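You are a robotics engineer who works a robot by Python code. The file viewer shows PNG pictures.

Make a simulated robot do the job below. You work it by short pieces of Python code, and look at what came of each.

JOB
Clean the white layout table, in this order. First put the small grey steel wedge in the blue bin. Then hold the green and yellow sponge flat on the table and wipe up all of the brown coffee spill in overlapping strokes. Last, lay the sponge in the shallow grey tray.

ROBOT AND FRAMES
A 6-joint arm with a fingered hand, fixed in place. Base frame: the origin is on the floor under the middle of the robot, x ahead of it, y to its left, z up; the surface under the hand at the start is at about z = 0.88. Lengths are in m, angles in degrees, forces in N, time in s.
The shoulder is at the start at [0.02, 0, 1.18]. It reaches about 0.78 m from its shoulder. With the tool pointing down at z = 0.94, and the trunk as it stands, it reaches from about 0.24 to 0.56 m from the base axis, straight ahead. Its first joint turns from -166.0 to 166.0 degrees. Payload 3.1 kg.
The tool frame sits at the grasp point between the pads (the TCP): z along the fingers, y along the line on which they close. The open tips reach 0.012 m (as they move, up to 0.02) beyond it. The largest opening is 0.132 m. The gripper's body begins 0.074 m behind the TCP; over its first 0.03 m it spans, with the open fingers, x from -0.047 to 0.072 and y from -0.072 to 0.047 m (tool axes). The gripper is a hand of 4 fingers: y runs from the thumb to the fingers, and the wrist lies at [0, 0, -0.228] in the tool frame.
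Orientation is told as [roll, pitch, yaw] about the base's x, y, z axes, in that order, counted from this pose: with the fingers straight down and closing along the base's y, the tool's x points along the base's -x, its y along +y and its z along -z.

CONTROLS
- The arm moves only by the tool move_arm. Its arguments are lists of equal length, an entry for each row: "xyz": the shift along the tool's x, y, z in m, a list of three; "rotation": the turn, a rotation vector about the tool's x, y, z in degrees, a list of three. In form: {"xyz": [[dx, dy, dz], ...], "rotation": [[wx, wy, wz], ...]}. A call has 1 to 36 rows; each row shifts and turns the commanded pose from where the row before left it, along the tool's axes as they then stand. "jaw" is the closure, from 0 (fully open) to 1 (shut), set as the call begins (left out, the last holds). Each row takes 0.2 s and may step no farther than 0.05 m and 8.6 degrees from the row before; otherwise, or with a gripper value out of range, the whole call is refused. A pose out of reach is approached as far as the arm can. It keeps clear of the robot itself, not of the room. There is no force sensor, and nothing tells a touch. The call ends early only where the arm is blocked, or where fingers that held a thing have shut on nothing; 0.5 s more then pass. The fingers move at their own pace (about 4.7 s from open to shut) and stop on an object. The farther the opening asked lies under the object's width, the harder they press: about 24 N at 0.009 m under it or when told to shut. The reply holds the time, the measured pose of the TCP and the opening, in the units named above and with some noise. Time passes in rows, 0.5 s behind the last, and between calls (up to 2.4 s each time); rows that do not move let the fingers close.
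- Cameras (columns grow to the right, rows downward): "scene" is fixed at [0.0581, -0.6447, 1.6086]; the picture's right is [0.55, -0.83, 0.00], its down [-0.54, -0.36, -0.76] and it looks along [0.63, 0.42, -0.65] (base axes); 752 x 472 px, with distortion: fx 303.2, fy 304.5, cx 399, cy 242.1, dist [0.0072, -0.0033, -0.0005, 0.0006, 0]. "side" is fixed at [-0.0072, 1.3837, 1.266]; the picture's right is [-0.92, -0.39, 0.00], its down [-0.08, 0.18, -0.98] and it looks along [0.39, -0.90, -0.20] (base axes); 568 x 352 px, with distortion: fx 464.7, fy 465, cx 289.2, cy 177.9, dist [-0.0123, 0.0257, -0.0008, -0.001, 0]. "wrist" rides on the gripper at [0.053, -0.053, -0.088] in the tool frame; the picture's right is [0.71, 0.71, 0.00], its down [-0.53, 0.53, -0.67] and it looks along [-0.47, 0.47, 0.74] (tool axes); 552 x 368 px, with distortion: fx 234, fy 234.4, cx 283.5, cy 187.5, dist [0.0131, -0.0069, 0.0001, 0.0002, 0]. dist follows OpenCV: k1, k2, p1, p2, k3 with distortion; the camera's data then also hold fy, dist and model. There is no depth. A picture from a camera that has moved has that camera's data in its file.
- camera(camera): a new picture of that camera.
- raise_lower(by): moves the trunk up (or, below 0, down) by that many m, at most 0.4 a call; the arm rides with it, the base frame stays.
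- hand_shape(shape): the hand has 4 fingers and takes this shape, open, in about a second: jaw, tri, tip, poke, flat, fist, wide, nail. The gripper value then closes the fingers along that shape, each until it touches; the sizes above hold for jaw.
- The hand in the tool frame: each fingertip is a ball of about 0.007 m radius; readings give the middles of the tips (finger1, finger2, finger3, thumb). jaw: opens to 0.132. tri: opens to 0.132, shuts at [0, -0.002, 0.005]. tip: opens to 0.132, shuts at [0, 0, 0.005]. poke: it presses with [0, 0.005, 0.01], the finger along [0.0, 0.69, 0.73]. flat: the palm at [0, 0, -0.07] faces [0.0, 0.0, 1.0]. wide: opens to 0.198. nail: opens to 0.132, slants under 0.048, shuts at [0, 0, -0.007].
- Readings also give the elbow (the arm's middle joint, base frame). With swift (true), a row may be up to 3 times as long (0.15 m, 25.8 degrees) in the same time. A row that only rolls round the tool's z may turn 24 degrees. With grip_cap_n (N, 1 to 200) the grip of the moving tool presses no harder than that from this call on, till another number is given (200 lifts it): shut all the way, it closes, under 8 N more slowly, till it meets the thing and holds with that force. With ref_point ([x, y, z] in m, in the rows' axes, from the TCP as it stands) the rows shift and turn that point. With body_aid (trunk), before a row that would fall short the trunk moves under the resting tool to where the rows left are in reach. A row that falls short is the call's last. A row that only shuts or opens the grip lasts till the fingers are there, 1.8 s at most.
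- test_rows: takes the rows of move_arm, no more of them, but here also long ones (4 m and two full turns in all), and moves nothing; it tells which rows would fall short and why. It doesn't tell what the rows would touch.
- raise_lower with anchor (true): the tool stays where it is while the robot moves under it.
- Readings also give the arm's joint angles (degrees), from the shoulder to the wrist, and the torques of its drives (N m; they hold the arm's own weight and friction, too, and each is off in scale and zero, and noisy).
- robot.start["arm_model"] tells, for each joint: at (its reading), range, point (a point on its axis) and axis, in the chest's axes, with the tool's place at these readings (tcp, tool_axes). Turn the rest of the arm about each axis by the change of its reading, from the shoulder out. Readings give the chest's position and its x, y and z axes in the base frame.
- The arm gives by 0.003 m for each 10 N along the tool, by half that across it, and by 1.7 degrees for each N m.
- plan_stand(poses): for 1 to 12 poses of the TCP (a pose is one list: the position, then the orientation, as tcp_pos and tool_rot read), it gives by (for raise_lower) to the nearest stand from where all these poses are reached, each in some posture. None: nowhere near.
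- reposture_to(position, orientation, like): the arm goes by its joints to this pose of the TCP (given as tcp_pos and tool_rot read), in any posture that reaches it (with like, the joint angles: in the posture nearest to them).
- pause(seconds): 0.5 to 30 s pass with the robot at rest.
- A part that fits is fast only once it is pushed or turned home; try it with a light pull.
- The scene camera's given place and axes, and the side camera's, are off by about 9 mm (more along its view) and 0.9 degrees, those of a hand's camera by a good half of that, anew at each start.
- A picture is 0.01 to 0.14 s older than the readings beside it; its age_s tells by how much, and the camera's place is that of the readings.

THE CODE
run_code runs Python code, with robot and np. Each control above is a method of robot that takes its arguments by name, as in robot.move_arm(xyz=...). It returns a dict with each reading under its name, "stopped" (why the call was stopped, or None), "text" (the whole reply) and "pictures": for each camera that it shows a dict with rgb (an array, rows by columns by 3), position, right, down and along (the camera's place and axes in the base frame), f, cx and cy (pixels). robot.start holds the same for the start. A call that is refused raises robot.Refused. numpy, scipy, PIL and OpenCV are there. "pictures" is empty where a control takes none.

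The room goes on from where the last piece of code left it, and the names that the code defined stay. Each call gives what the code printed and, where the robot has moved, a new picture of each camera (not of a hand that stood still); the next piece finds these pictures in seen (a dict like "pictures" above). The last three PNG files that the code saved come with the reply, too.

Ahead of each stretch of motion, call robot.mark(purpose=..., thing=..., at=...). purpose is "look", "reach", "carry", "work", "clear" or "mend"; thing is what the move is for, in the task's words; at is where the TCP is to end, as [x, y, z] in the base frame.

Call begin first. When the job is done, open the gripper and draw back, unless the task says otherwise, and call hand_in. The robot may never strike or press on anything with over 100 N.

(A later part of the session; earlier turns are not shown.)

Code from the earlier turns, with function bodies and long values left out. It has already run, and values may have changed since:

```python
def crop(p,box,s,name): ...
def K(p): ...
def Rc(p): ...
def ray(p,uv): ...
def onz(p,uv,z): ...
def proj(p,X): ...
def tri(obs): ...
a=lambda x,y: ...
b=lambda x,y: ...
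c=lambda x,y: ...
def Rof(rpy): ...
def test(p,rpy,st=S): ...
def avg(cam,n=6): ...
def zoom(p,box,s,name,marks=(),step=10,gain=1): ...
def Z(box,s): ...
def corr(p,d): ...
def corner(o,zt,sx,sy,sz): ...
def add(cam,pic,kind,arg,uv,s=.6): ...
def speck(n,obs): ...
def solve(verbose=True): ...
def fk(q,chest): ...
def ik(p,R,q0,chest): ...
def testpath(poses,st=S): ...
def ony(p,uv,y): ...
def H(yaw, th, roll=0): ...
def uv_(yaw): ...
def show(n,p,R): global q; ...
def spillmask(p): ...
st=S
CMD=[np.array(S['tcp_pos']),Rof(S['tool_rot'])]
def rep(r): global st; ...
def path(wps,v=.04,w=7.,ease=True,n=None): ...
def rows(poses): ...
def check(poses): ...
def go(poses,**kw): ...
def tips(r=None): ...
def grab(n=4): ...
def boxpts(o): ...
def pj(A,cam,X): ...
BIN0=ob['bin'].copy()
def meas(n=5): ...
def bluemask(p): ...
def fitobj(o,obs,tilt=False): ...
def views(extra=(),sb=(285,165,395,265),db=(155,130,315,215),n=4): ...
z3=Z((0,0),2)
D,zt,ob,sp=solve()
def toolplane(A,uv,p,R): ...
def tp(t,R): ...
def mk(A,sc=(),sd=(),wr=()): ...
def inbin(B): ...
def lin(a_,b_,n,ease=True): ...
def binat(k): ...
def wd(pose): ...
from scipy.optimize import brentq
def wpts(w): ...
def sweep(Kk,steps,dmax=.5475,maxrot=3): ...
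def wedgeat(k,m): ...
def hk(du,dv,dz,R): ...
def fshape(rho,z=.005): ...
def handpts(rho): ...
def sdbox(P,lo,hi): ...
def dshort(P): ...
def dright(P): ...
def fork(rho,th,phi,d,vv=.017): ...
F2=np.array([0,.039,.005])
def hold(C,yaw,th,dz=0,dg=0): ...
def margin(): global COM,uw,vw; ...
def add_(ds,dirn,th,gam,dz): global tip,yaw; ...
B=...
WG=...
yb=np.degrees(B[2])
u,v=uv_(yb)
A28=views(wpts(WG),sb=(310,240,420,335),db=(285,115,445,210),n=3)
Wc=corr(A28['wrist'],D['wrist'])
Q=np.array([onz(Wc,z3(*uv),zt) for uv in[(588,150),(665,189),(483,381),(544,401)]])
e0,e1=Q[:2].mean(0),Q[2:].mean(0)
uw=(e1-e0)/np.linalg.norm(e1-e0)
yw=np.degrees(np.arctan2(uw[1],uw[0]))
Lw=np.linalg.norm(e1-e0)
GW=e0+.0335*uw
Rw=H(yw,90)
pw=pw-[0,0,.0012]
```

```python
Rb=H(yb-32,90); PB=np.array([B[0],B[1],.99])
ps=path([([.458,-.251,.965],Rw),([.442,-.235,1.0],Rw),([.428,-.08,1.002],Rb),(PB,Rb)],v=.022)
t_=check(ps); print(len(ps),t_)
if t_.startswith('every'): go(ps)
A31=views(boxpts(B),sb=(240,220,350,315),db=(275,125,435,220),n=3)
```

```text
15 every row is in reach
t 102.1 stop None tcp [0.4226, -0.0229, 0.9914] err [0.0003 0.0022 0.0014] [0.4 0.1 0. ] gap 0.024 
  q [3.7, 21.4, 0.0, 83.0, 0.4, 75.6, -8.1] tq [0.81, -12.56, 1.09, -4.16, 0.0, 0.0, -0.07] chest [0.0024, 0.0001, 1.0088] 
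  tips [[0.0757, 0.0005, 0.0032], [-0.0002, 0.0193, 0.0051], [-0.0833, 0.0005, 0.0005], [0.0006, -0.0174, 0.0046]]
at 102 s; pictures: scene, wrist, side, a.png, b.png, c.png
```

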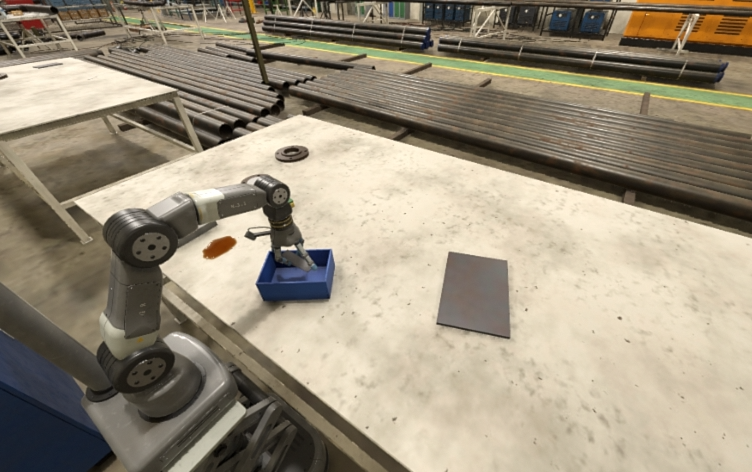

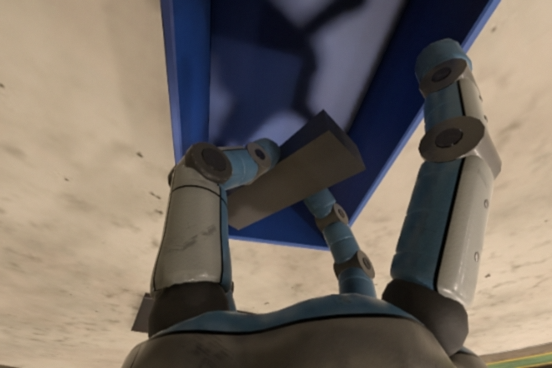

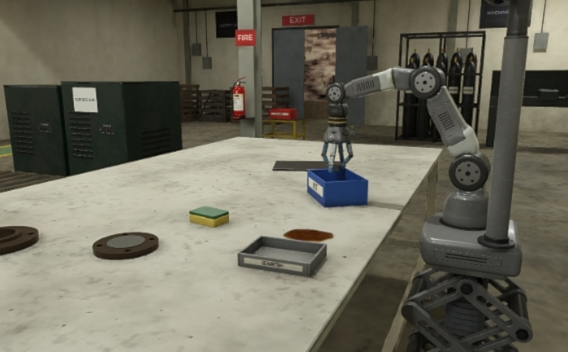

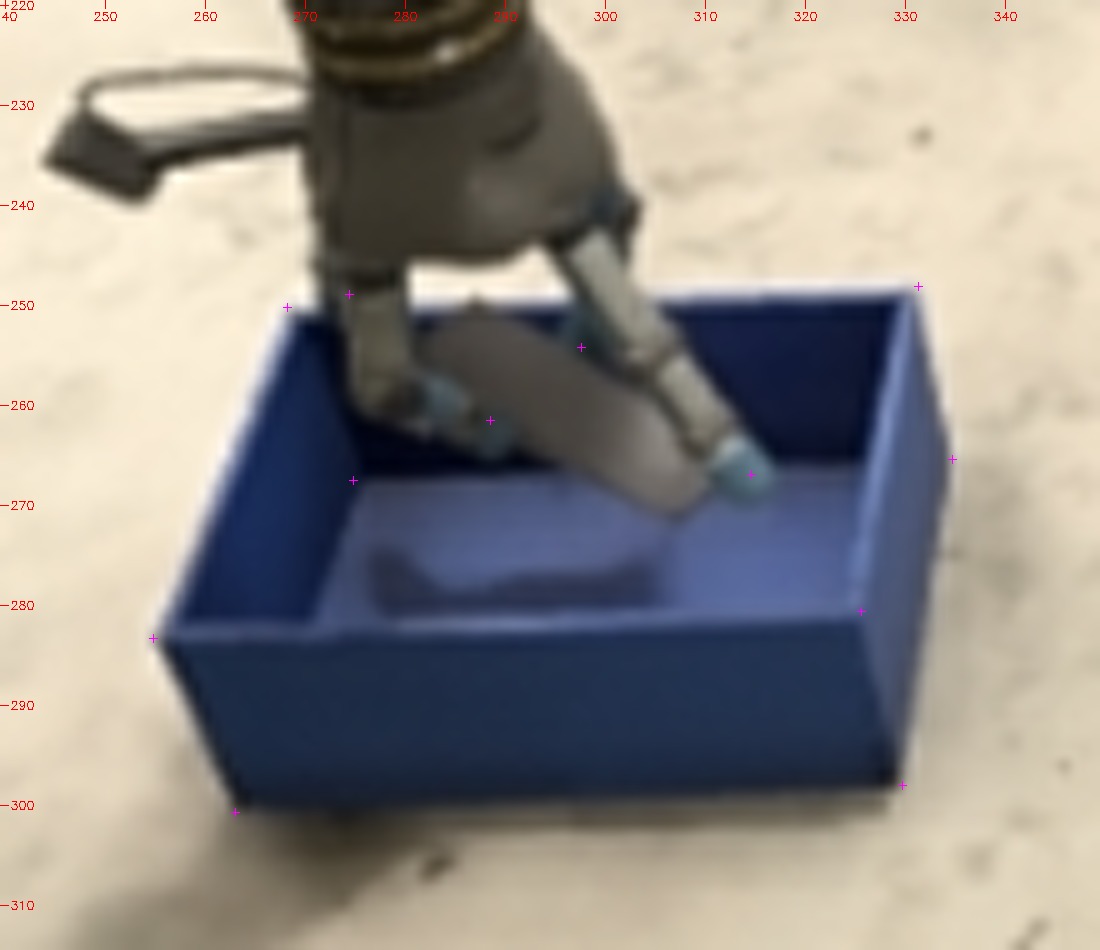

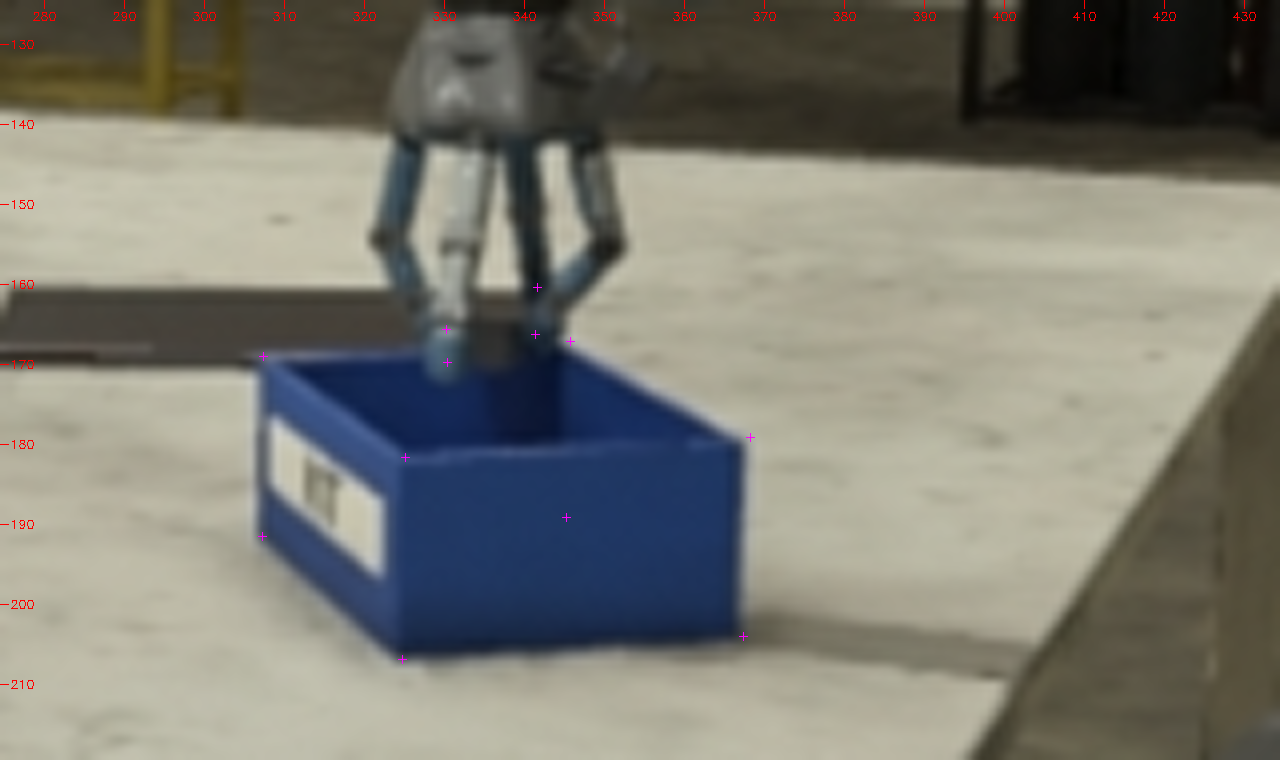

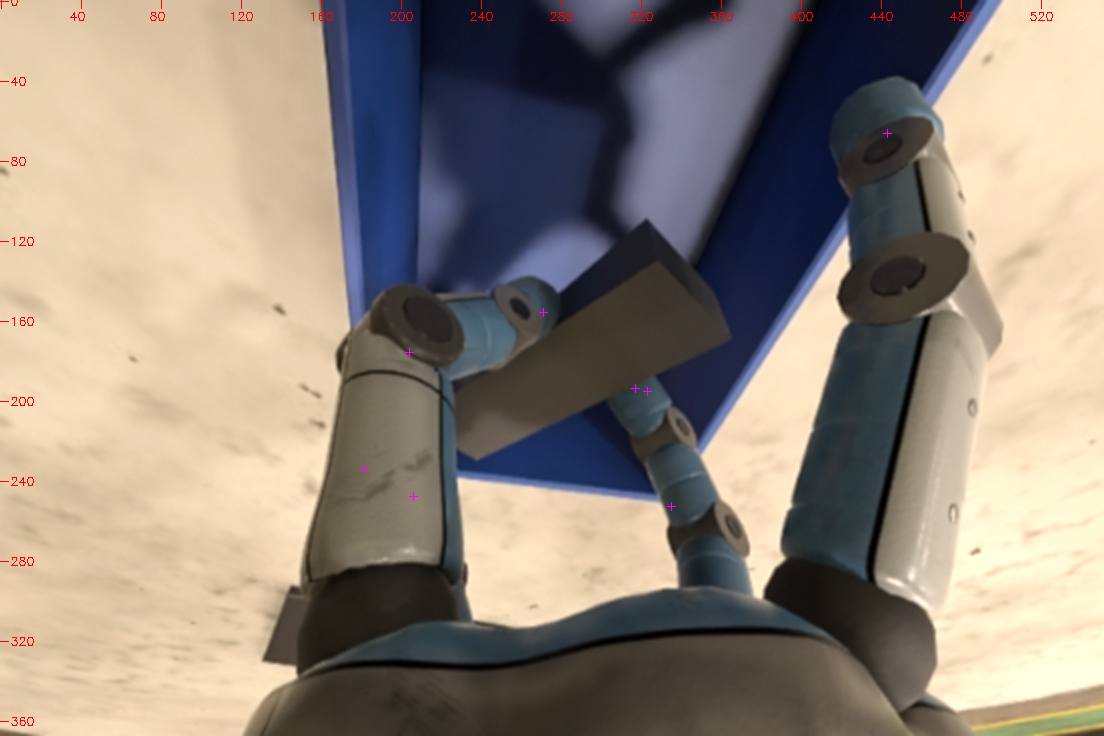

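```python
CMD[0]=CMD[0]+[0,.0015,0]
PB=np.array([B[0]+.0005,B[1]-.001,.8965])
go(path([(PB+[0,0,.012],Rb)],v=.02)+[(PB+[0,0,.006],Rb),(PB,Rb)])
robot.mark(purpose='clear',thing='small grey steel wedge',at=[PB[0],PB[1],.995])
go([(PB,Rb)]*3+path([(PB+[0,0,.1],Rb)],v=.022),jaw=.70)
A32=views(boxpts(B),sb=(240,220,350,315),db=(275,125,435,220),n=3)
for th in(45,52,60): fork(.039,th,37,.011,.018)
```

```text
t 104.0 stop None tcp [0.4225, -0.0288, 0.8987] err [-0.0003 -0.0027  0.0022] [ 0.3  0.1 -0.1] gap 0.024 
  q [4.4, 27.3, 0.0, 94.3, 0.4, 58.5, -8.9] tq [0.21, -13.09, 1.1, -3.59, 0.03, -0.06, 0.01] chest [0.0024, 0.0001, 1.0089] 
  tips [[0.0757, 0.0005, 0.0032], [-0.0002, 0.0193, 0.0051], [-0.0833, 0.0005, 0.0005], [0.0006, -0.0174, 0.0046]]
t 106.8 stop None tcp [0.4238, -0.0279, 0.9967] err [ 0.001  -0.0018  0.0002] [ 0.3  0.  -0.1] gap 0.0395 
  q [4.4, 21.8, 0.0, 81.2, 0.4, 77.0, -8.7] tq [0.68, -10.43, 1.04, -3.77, 0.02, -0.09, -0.05] chest [0.0022, 0.0001, 1.0089] 
  tips [[0.0951, -0.0004, -0.009], [-0.001, 0.0262, 0.0051], [-0.0971, -0.0001, -0.0099], [-0.0002, -0.0271, 0.0053]]
0.039 45 37 0.011 gam 17.3 du 0.0144 lever 0.051 pushz 0.062 clr hook-right 0.0005 right 0.0132 bottom 0.0346 table 0.015 [np.float64(0.911), np.float64(0.909), np.float64(0.896), np.float64(0.864), np.float64(0.785)]
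0.039 52 37 0.011 gam 15.1 du 0.0131 lever 0.051 pushz 0.063 clr hook-right 0.0012 right 0.0194 bottom 0.0395 table 0.021 [np.float64(0.892), np.float64(0.888), np.float64(0.873), np.float64(0.839), np.float64(0.762)]
0.039 60 37 0.011 gam 13.3 du 0.0120 lever 0.052 pushz 0.064 clr hook-right 0.0017 right 0.0253 bottom 0.0443 table 0.028 [np.float64(0.865), np.float64(0.859), np.float64(0.843), np.float64(0.81), np.float64(0.735)]
at 107 s; pictures: scene, wrist, side, a.png, b.png, c.png
```

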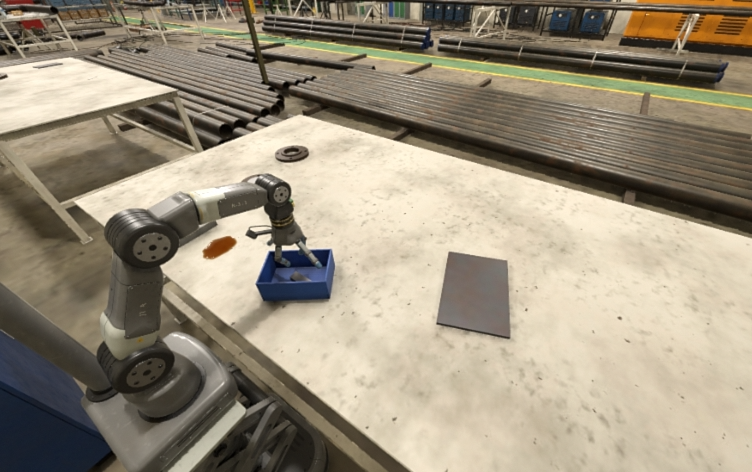

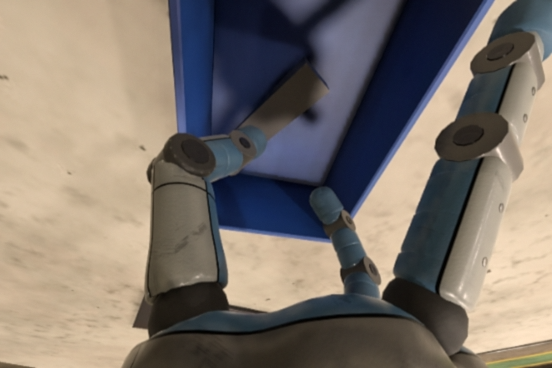

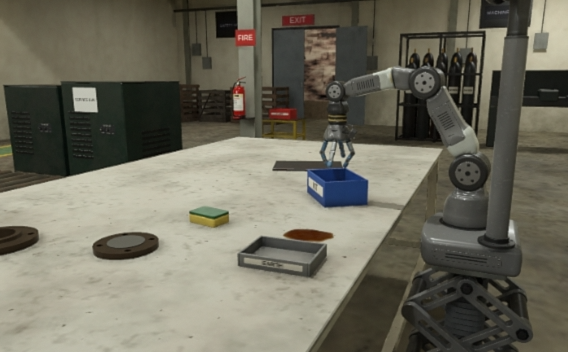

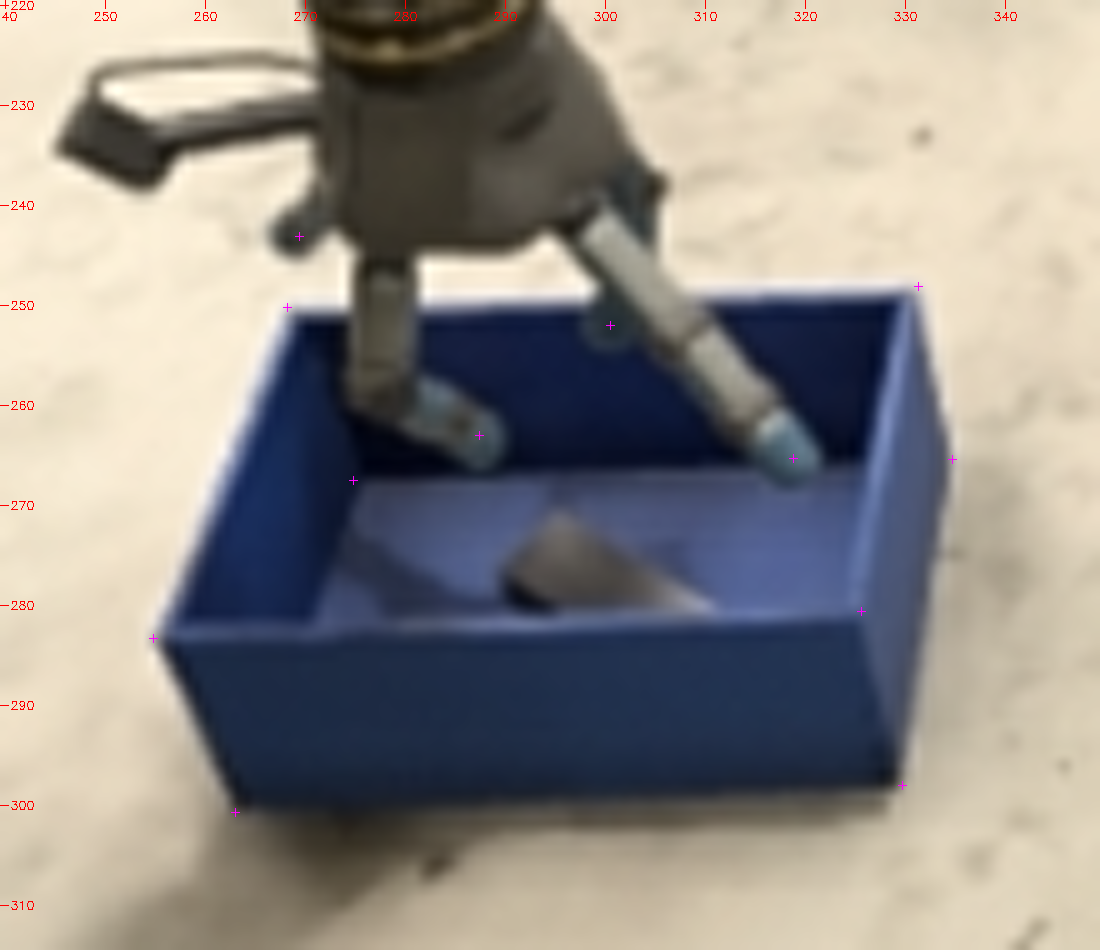

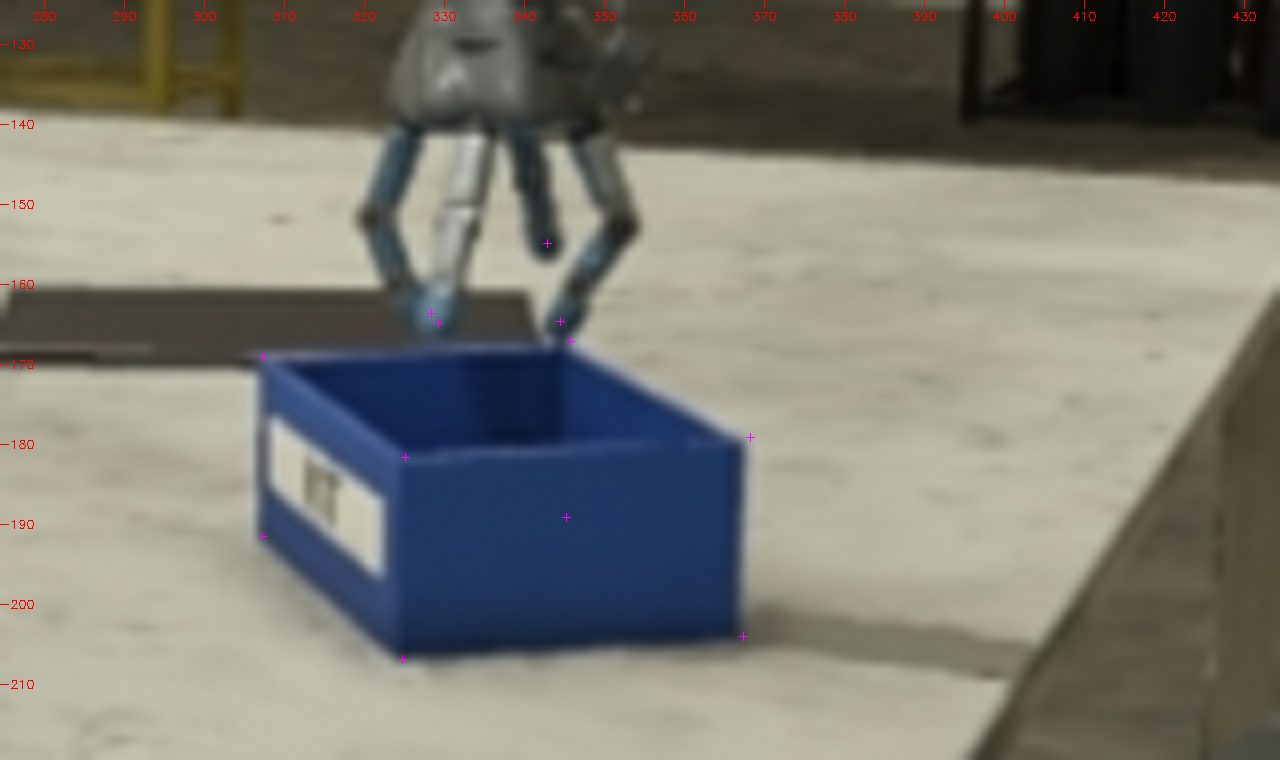

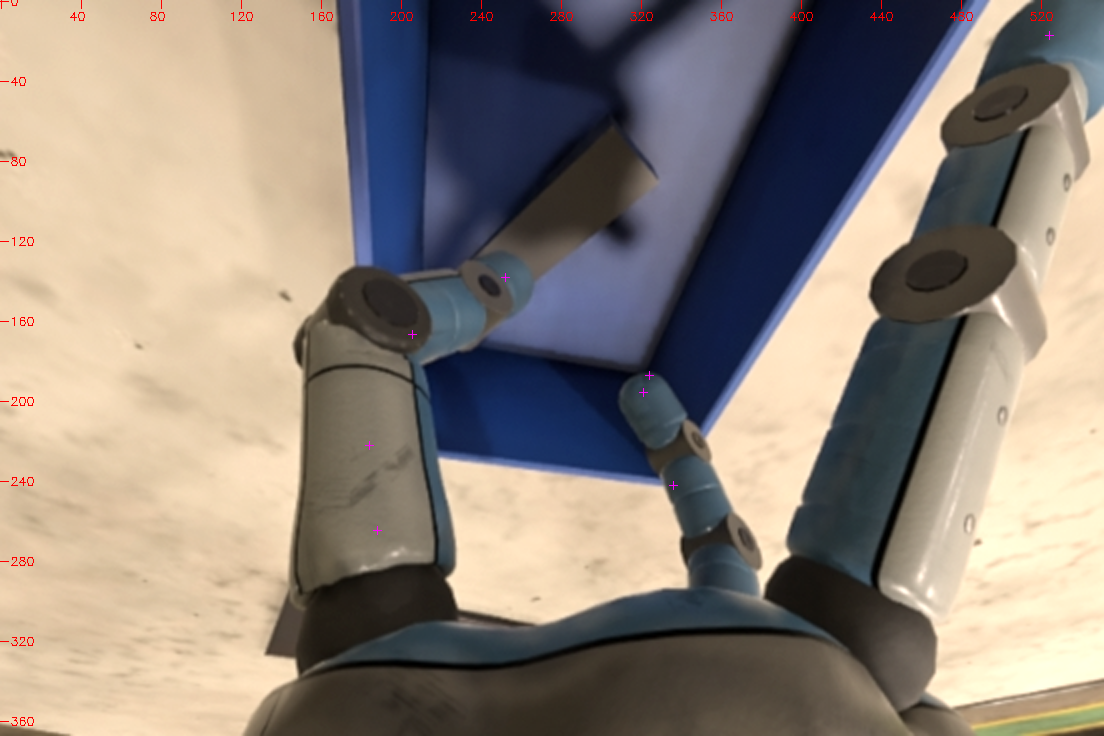

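```python
CMD[0]=CMD[0]+[0,-.0015,0]
def holdL(c,yaw,th,dz=0,dg=0):
    u,v=uv_(yaw); g=np.interp(th,[45,52,60],[17.3,15.1,13.3])-3; du=np.interp(th,[45,60],[.0125,.0105])
    R=H(yaw-g-dg,th,53); t=np.r_[c[:2],zt+.0785-.012+dz]+du*u-.016*v
    return (t-R@F2,R)
CL=corner(B,zt,-1,1,0); CL0=corner(BIN0,zt,-1,1,0); y0=np.degrees(BIN0[2])
ci=CL+.006*u-.004*v
robot.mark(purpose='reach',thing='blue bin',at=holdL(ci,yb,60,0,13)[0].tolist())
rep(robot.hand_shape(shape='jaw'))
ps=path([([.41,.06,1.005],H(-78,70,35)),holdL(ci,yb,60,.035,13),holdL(ci,yb,60,0,13)],v=.02,w=7)
t_=check(ps); print(len(ps),t_)
if t_.startswith('every'): go(ps,jaw=.5); print(inbin(B))
A33=views(boxpts(B),sb=(240,220,350,315),db=(275,125,435,220),n=2)
```

```text
t 107.7 stop None tcp [0.4237, -0.0279, 0.9962] err [ 0.0009 -0.0003 -0.0003] [ 0.3  0.1 -0.1] gap 0.1312 
  q [4.4, 21.9, 0.0, 81.2, 0.4, 77.0, -8.7] tq [0.47, -11.03, 1.04, -3.7, 0.01, -0.13, -0.03] chest [0.0022, 0.0001, 1.0089] 
  tips [[0.0739, -0.0001, 0.0047], [0.0005, 0.0708, 0.0062], [-0.0743, 0.0001, 0.0056], [-0.0004, -0.0728, 0.0066]]
11 every row is in reach
t 110.4 stop None tcp [0.3849, 0.0938, 0.9401] err [ 0.0018 -0.0003  0.0029] [ 0.   0.3 -0.1] gap 0.0652 
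  q [-31.1, 24.3, 0.0, 96.6, -29.9, 71.9, 83.8] tq [0.26, -10.32, 1.04, -3.64, -0.33, 0.09, -0.02] chest [0.0003, 0.0004, 1.0116] 
  tips [[0.0385, 0.0002, 0.0049], [0.0001, 0.0388, 0.0045], [-0.039, 0.0, 0.0052], [-0.0002, -0.0395, 0.0066]]
[[-0.0224  0.0754  0.0423]
 [ 0.0174  0.0502  0.0696]
 [-0.0099  0.0025  0.0655]
 [-0.0501  0.0276  0.0369]]
at 110 s; pictures: scene, wrist, side, a.png, b.png, c.png
```

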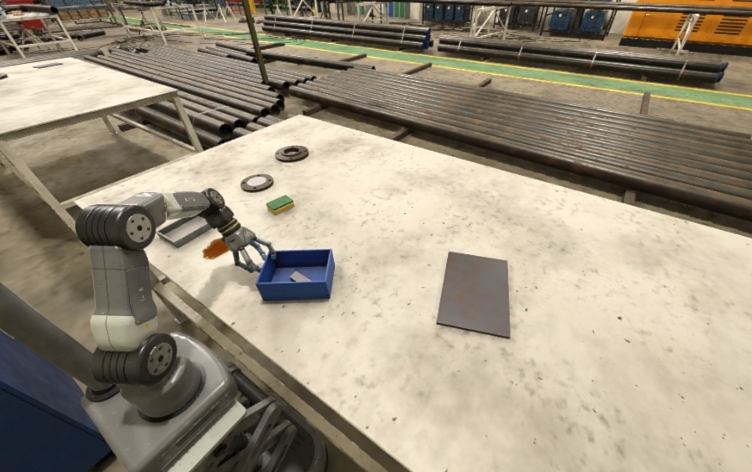

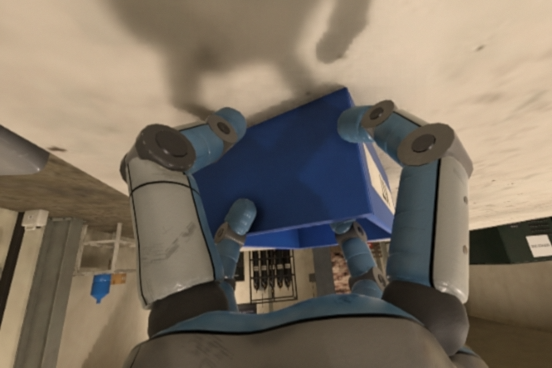

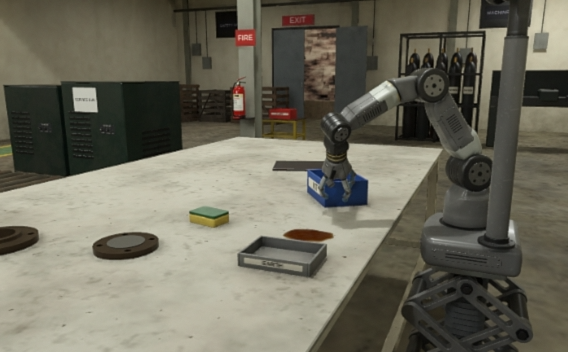

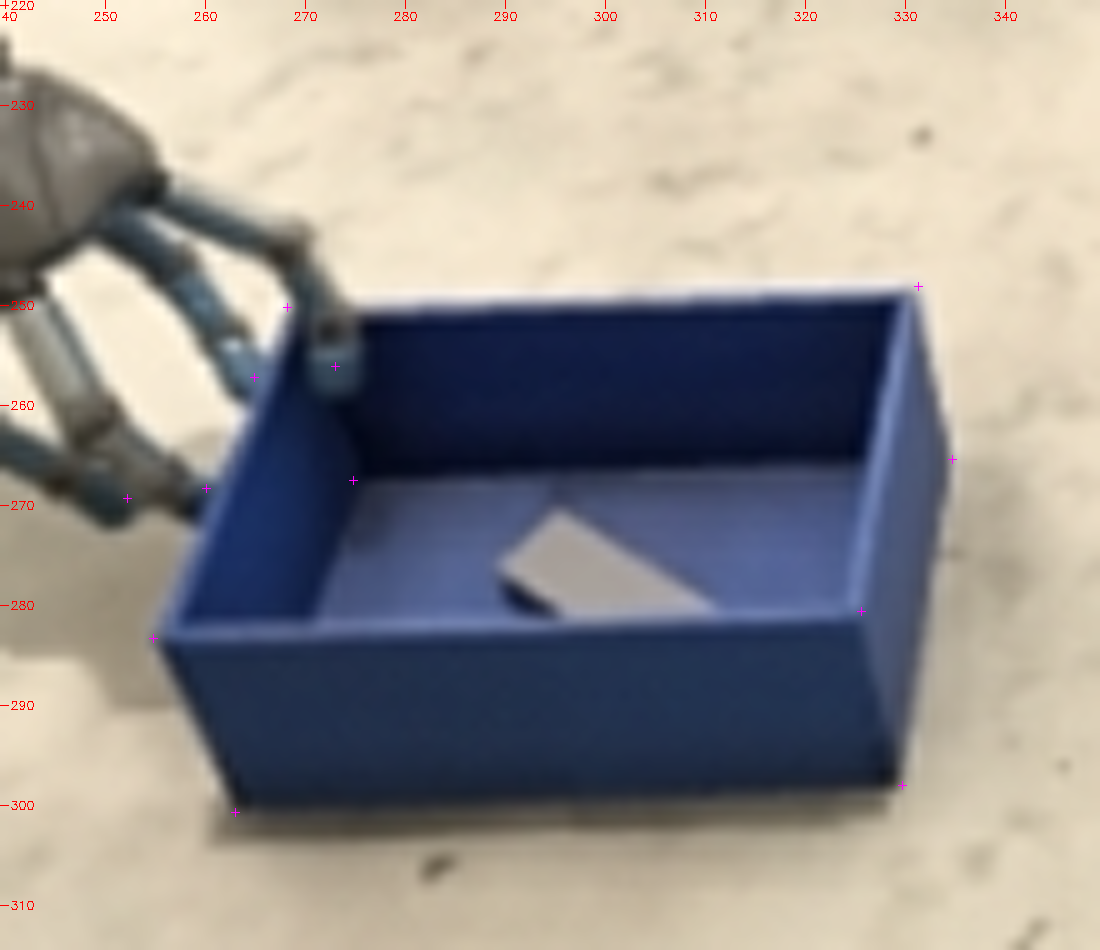

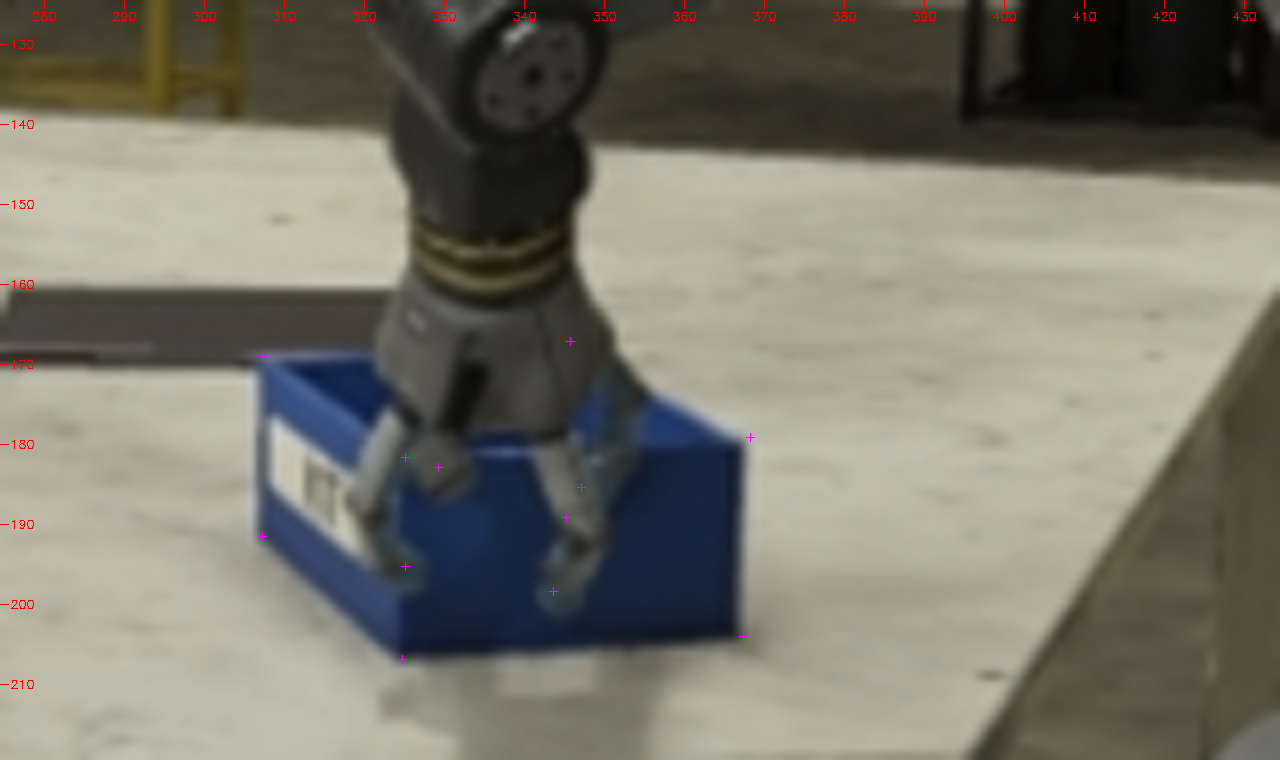

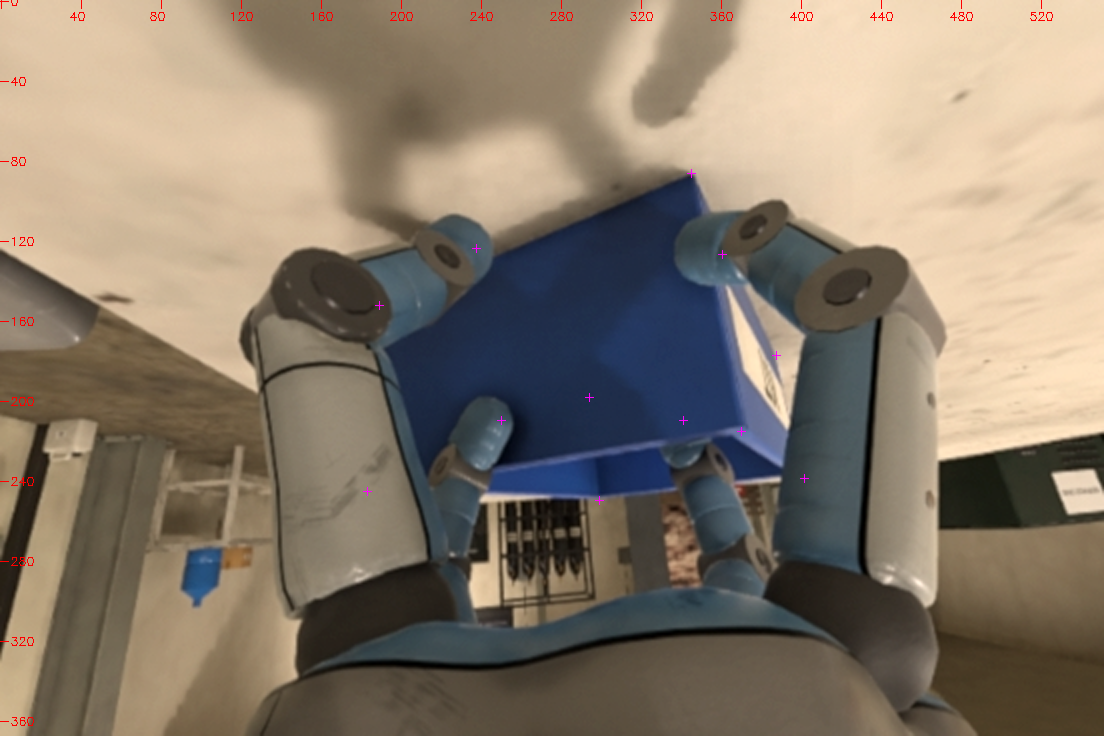

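```python
CMD[0]=CMD[0]+[.001,0,.002]
ps=[holdL(CL+.004*u-.002*v,yb,60,0,6)]
for (t,) in lin([0],[1],28):
    p_=1-(1-t)**2
    ps.append(holdL(CL+(CL0-CL)*p_,yb+(y0+1.5-yb)*t,60-15*min(1,t*1.3)))
ch=np.array(st['chest position']); q=np.array(st['joint angles'])
for p_ in ps[::4]: show('',*p_)
t_=check(ps); print(len(ps),t_)
robot.mark(purpose='carry',thing='blue bin',at=ps[-1][0].tolist())
if t_.startswith('every'): go(ps)
A34=views(boxpts(BIN0),sb=(290,165,400,255),db=(165,130,325,215),n=3)
```

```text
[0.3809 0.0931 0.9372] d 0.400 [-32.  22.   0. 101. -32.  67.  80.] 0.0
 [0.4372 0.0672 0.9359] d 0.396 [-26.  23.   0. 102. -40.  55.  63.] 0.0
 [0.4977 0.0406 0.9345] d 0.405 [-18.  26.   0.  99. -45.  42.  48.] 0.0
 [0.5505 0.0191 0.9331] d 0.418 [-10.  29.   0.  95. -43.  29.  28.] 0.0
 [0.5948 0.0034 0.9317] d 0.436 [ -3.  34.   0.  89. -22.  18.  -8.] 0.0
 [ 0.6298 -0.0063  0.9304] d 0.461 [  3.  40.   0.  80.  25.  18. -69.] 0.0
 [ 0.6542 -0.0103  0.9299] d 0.497 [  8.  49.   0.  64.  42.  33. -97.] 0.0
 [ 0.6666 -0.0093  0.9299] d 0.533 [  11.   61.    0.   42.   42.   52. -104.] 0.0
29 every row is in reach
t 116.7 stop None tcp [0.6655, -0.0105, 0.9286] err [-0.0011 -0.0012 -0.0013] [ 0.2  0.5 -0.8] gap 0.0649 
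  q [11.7, 59.4, 0.0, 44.2, 42.2, 51.2, -103.9] tq [-0.6, -14.56, 1.1, -3.13, 0.08, 0.43, -0.36] chest [0.0026, -0.0006, 1.0114] 
  tips [[0.0385, 0.0002, 0.0049], [0.0, 0.0401, 0.0051], [-0.0402, 0.0002, 0.0057], [-0.0002, -0.0395, 0.0066]]
at 117 s; pictures: scene, wrist, side, a.png, b.png, c.png
```

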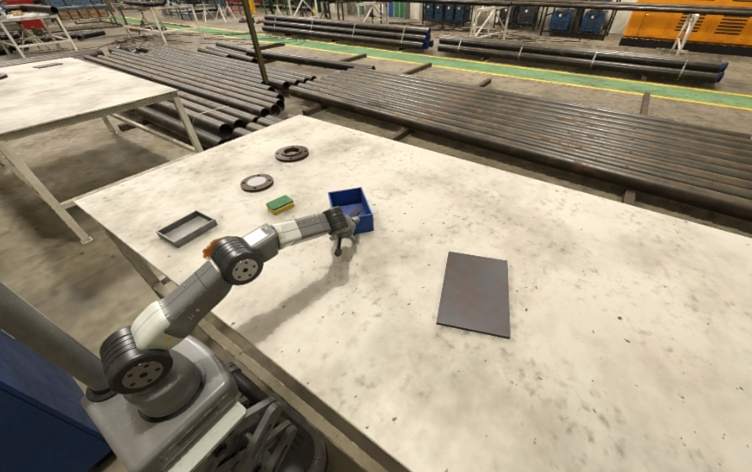

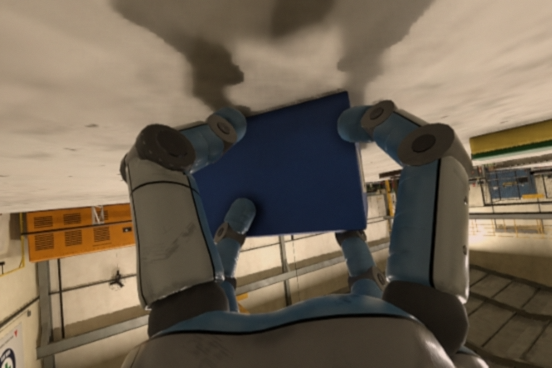

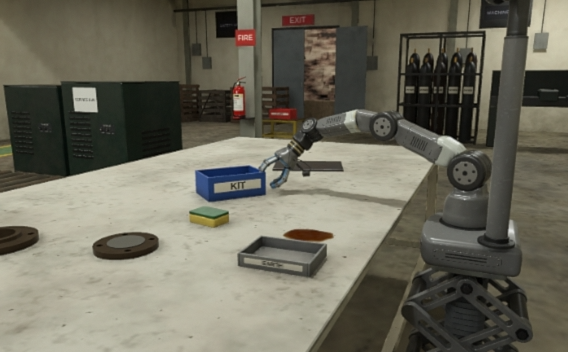

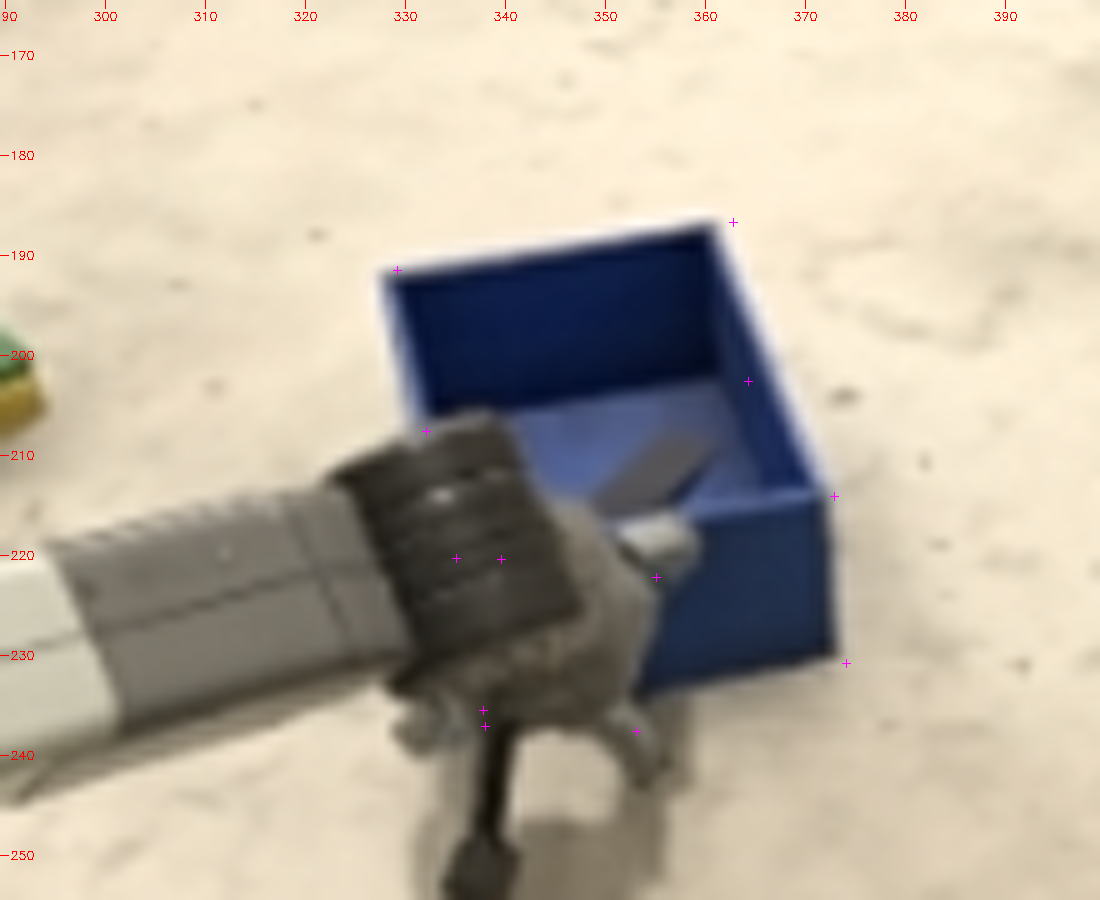

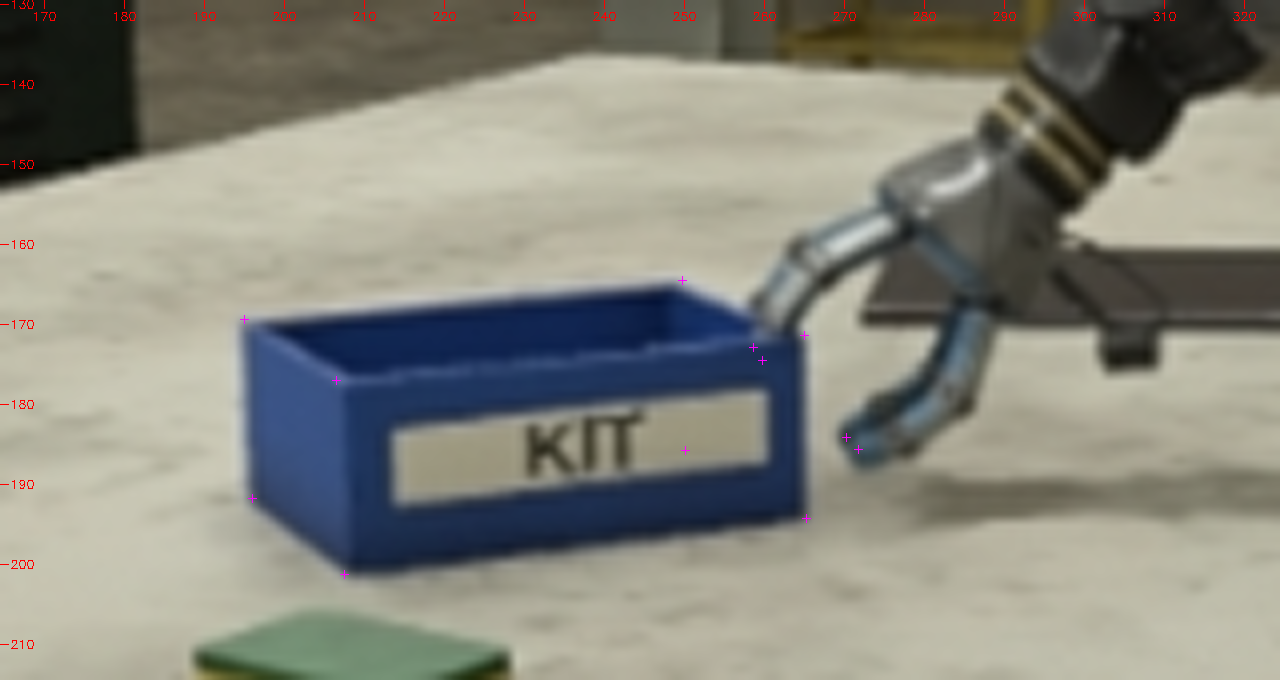

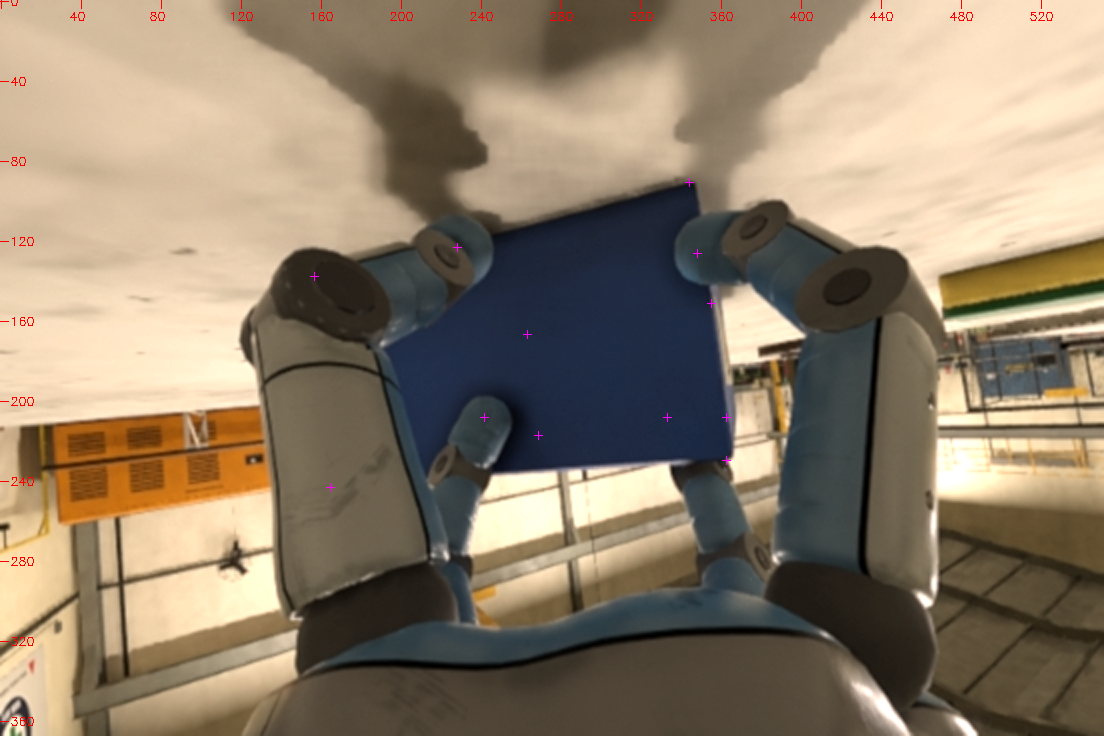

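```python
SG=ob['sponge'].copy(); us,vs=uv_(np.degrees(SG[2])); Ms=np.array([us,vs,[0,0,1]]); S0=np.array([SG[0],SG[1],zt])
SHD=np.array(st['chest position'])+[.0194,-.002,.0007]
def pinchpose(P,psi,th,rho):
    R=H(psi,th,135); return (P-R@np.array([-rho/2,-rho/2,.005]),R)
for th in(20,24,28):
  for psi in(0,5,10,15):
    rc=(.0305+.007)/np.cos(np.radians(psi+10.3))/.707
    for ro in(.066,.0725):
      best=None
      for off in np.arange(-.004,.0101,.002):
        pose=lambda a_:pinchpose(S0+a_*us+off*uv_(psi)[1]+[0,0,.0085],psi,th,ro)
        a_=brentq(lambda a_:wd(pose(a_))-.547,-.1,.1); p,R=pose(min(a_,0))
        cl=[sdbox((p+f_@R.T-S0)@Ms.T,[-.046,-.0305,0],[.046,.0305,.031]).min()-.0075 for f_ in handpts(ro)[2:]]
        if best is None or min(cl)>best[0]: best=(min(cl),off,a_)
      print(th,psi,ro,'clear %.4f off %.3f along %.3f'%best,'rise %.4f'%((ro-.053)*.707*np.cos(np.radians(th))))
```

```text
20 0 0.066 clear 0.0063 off 0.000 along -0.029 rise 0.0086
20 0 0.0725 clear 0.0101 off 0.002 along -0.033 rise 0.0130
20 5 0.066 clear 0.0032 off 0.004 along -0.016 rise 0.0086
20 5 0.0725 clear 0.0068 off 0.004 along -0.018 rise 0.0130
20 10 0.066 clear 0.0001 off 0.006 along -0.003 rise 0.0086
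20 10 0.0725 clear 0.0026 off 0.008 along -0.007 rise 0.0130
20 15 0.066 clear -0.0030 off 0.008 along 0.006 rise 0.0086
20 15 0.0725 clear -0.0007 off 0.010 along 0.003 rise 0.0130
24 0 0.066 clear 0.0079 off 0.000 along -0.041 rise 0.0084
24 0 0.0725 clear 0.0124 off 0.000 along -0.043 rise 0.0126
24 5 0.066 clear 0.0051 off 0.002 along -0.026 rise 0.0084
24 5 0.0725 clear 0.0095 off 0.002 along -0.029 rise 0.0126
24 10 0.066 clear 0.0020 off 0.004 along -0.014 rise 0.0084
24 10 0.0725 clear 0.0054 off 0.004 along -0.017 rise 0.0126
24 15 0.066 clear -0.0012 off 0.006 along -0.005 rise 0.0084
24 15 0.0725 clear 0.0011 off 0.008 along -0.009 rise 0.0126
28 0 0.066 clear 0.0099 off -0.002 along -0.052 rise 0.0081
28 0 0.0725 clear 0.0144 off -0.002 along -0.055 rise 0.0122
28 5 0.066 clear 0.0070 off 0.000 along -0.038 rise 0.0081
28 5 0.0725 clear 0.0115 off 0.000 along -0.041 rise 0.0122
28 10 0.066 clear 0.0039 off 0.002 along -0.027 rise 0.0081
28 10 0.0725 clear 0.0082 off 0.002 along -0.030 rise 0.0122
28 15 0.066 clear 0.0015 off 0.002 along -0.017 rise 0.0081
28 15 0.0725 clear 0.0052 off 0.002 along -0.021 rise 0.0122
at 117 s; pictures: none, as the robot has not moved
```

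```python
psi,th=8,21
pose=lambda a_:pinchpose(S0+a_*us+.005*uv_(psi)[1]+[0,0,.009],psi,th,.0725)
a_=brentq(lambda a_:wd(pose(a_))-.547,-.1,.1); psg,Rs=pose(a_); print(a_,psg)
u,v=uv_(y0)
ps=[holdL(CL0+.002*u-.001*v,y0,45,.002,6)]
keep=list(CMD);CMD[:]=ps[-1]
ps+=path([holdL(CL0+.002*u-.002*v,y0,45,.032,9),([.61,.0,.985],H(16,47,60))],v=.02,w=5)
CMD[:]=ps[-1]
ps2=path([([.59,.16,1.0],H(10,42,100)),(psg+[-.022,-.003,.05],Rs)],v=.035,w=7)
CMD[:]=keep
ch=np.array(st['chest position']); q=np.array(st['joint angles'])
for p_ in (ps+ps2)[::2]: show('',*p_)
t_=check(ps+ps2+[(psg,Rs)]); print(len(ps+ps2),t_)
if t_.startswith('every'):
    robot.mark(purpose='clear',thing='blue bin',at=ps[-1][0].tolist()); go(ps)
    robot.mark(purpose='reach',thing='green and yellow sponge',at=psg.tolist()); go(ps2,jaw=0)
A35=views(boxpts(SG)+boxpts(BIN0),sb=(240,165,380,250),db=(170,140,330,240),n=4)
```

```text
-0.012944437656418577 [0.6642 0.3632 0.9406]
 [ 0.6642 -0.0078  0.9319] d 0.514 [   9.   54.    0.   55.   42.   41. -100.] 0.0
 [ 0.6634 -0.0078  0.9607] d 0.514 [  9.  50.   0.  55.  37.  42. -93.] 0.0
 [ 0.6438 -0.005   0.9794] d 0.495 [  7.  42.   0.  66.  32.  36. -81.] 0.0
 [ 0.61  -0.     0.985] d 0.462 [  5.  33.   0.  79.  30.  30. -72.] 0.0
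 [0.5995 0.0309 0.9907] d 0.447 [  1.  29.   0.  85.  27.  25. -58.] 0.0
 [0.5923 0.0767 0.9963] d 0.437 [ -6.  27.   0.  89.  17.  19. -30.] 0.0
 [0.5901 0.127  0.9994] d 0.439 [-13.  28.   0.  88.  -5.  17.   9.] 0.0
 [0.591  0.1814 0.9999] d 0.444 [-21.  30.   0.  86. -31.  16.  51.] 0.0
 [0.6021 0.2417 0.9984] d 0.457 [-28.  36.   0.  82. -66.  16. 101.] 0.0
 [0.6227 0.3076 0.9948] d 0.491 [-35.  47.   0.  67. -81.  23. 128.] 0.0
 [0.6422 0.3602 0.9906] d 0.531 [-39.  62.   0.  43. -75.  30. 129.] 0.0
21 every row is in reach
t 118.8 stop None tcp [0.6093, -0.0023, 0.9806] err [-0.0007 -0.0023 -0.0044] [0.1 0.1 0.1] gap 0.0651 
  q [5.9, 33.2, 0.0, 79.4, 30.8, 30.2, -73.5] tq [0.24, -14.01, 1.09, -4.03, 0.36, -0.79, -0.08] chest [0.0026, -0.0004, 1.0113] 
  tips [[0.0385, 0.0002, 0.0049], [-0.0004, 0.0393, 0.0053], [-0.0408, -0.0003, 0.0057], [-0.0002, -0.0395, 0.0066]]
t 122.3 stop None tcp [0.6388, 0.3606, 0.9912] err [-0.0034  0.0004  0.0006] [ 0.1  0.1 -0.1] gap 0.1314 
  q [-39.0, 60.2, 0.0, 46.3, -76.5, 29.8, 132.0] tq [0.19, -17.81, 1.12, -4.08, -0.62, -0.3, 0.04] chest [0.0013, 0.0013, 1.0109] 
  tips [[0.0725, -0.0002, 0.0052], [0.0002, 0.0736, 0.0042], [-0.0731, 0.0003, 0.0048], [-0.0002, -0.0724, 0.0043]]
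at 122 s; pictures: scene, wrist, side, a.png, b.png, c.png
```

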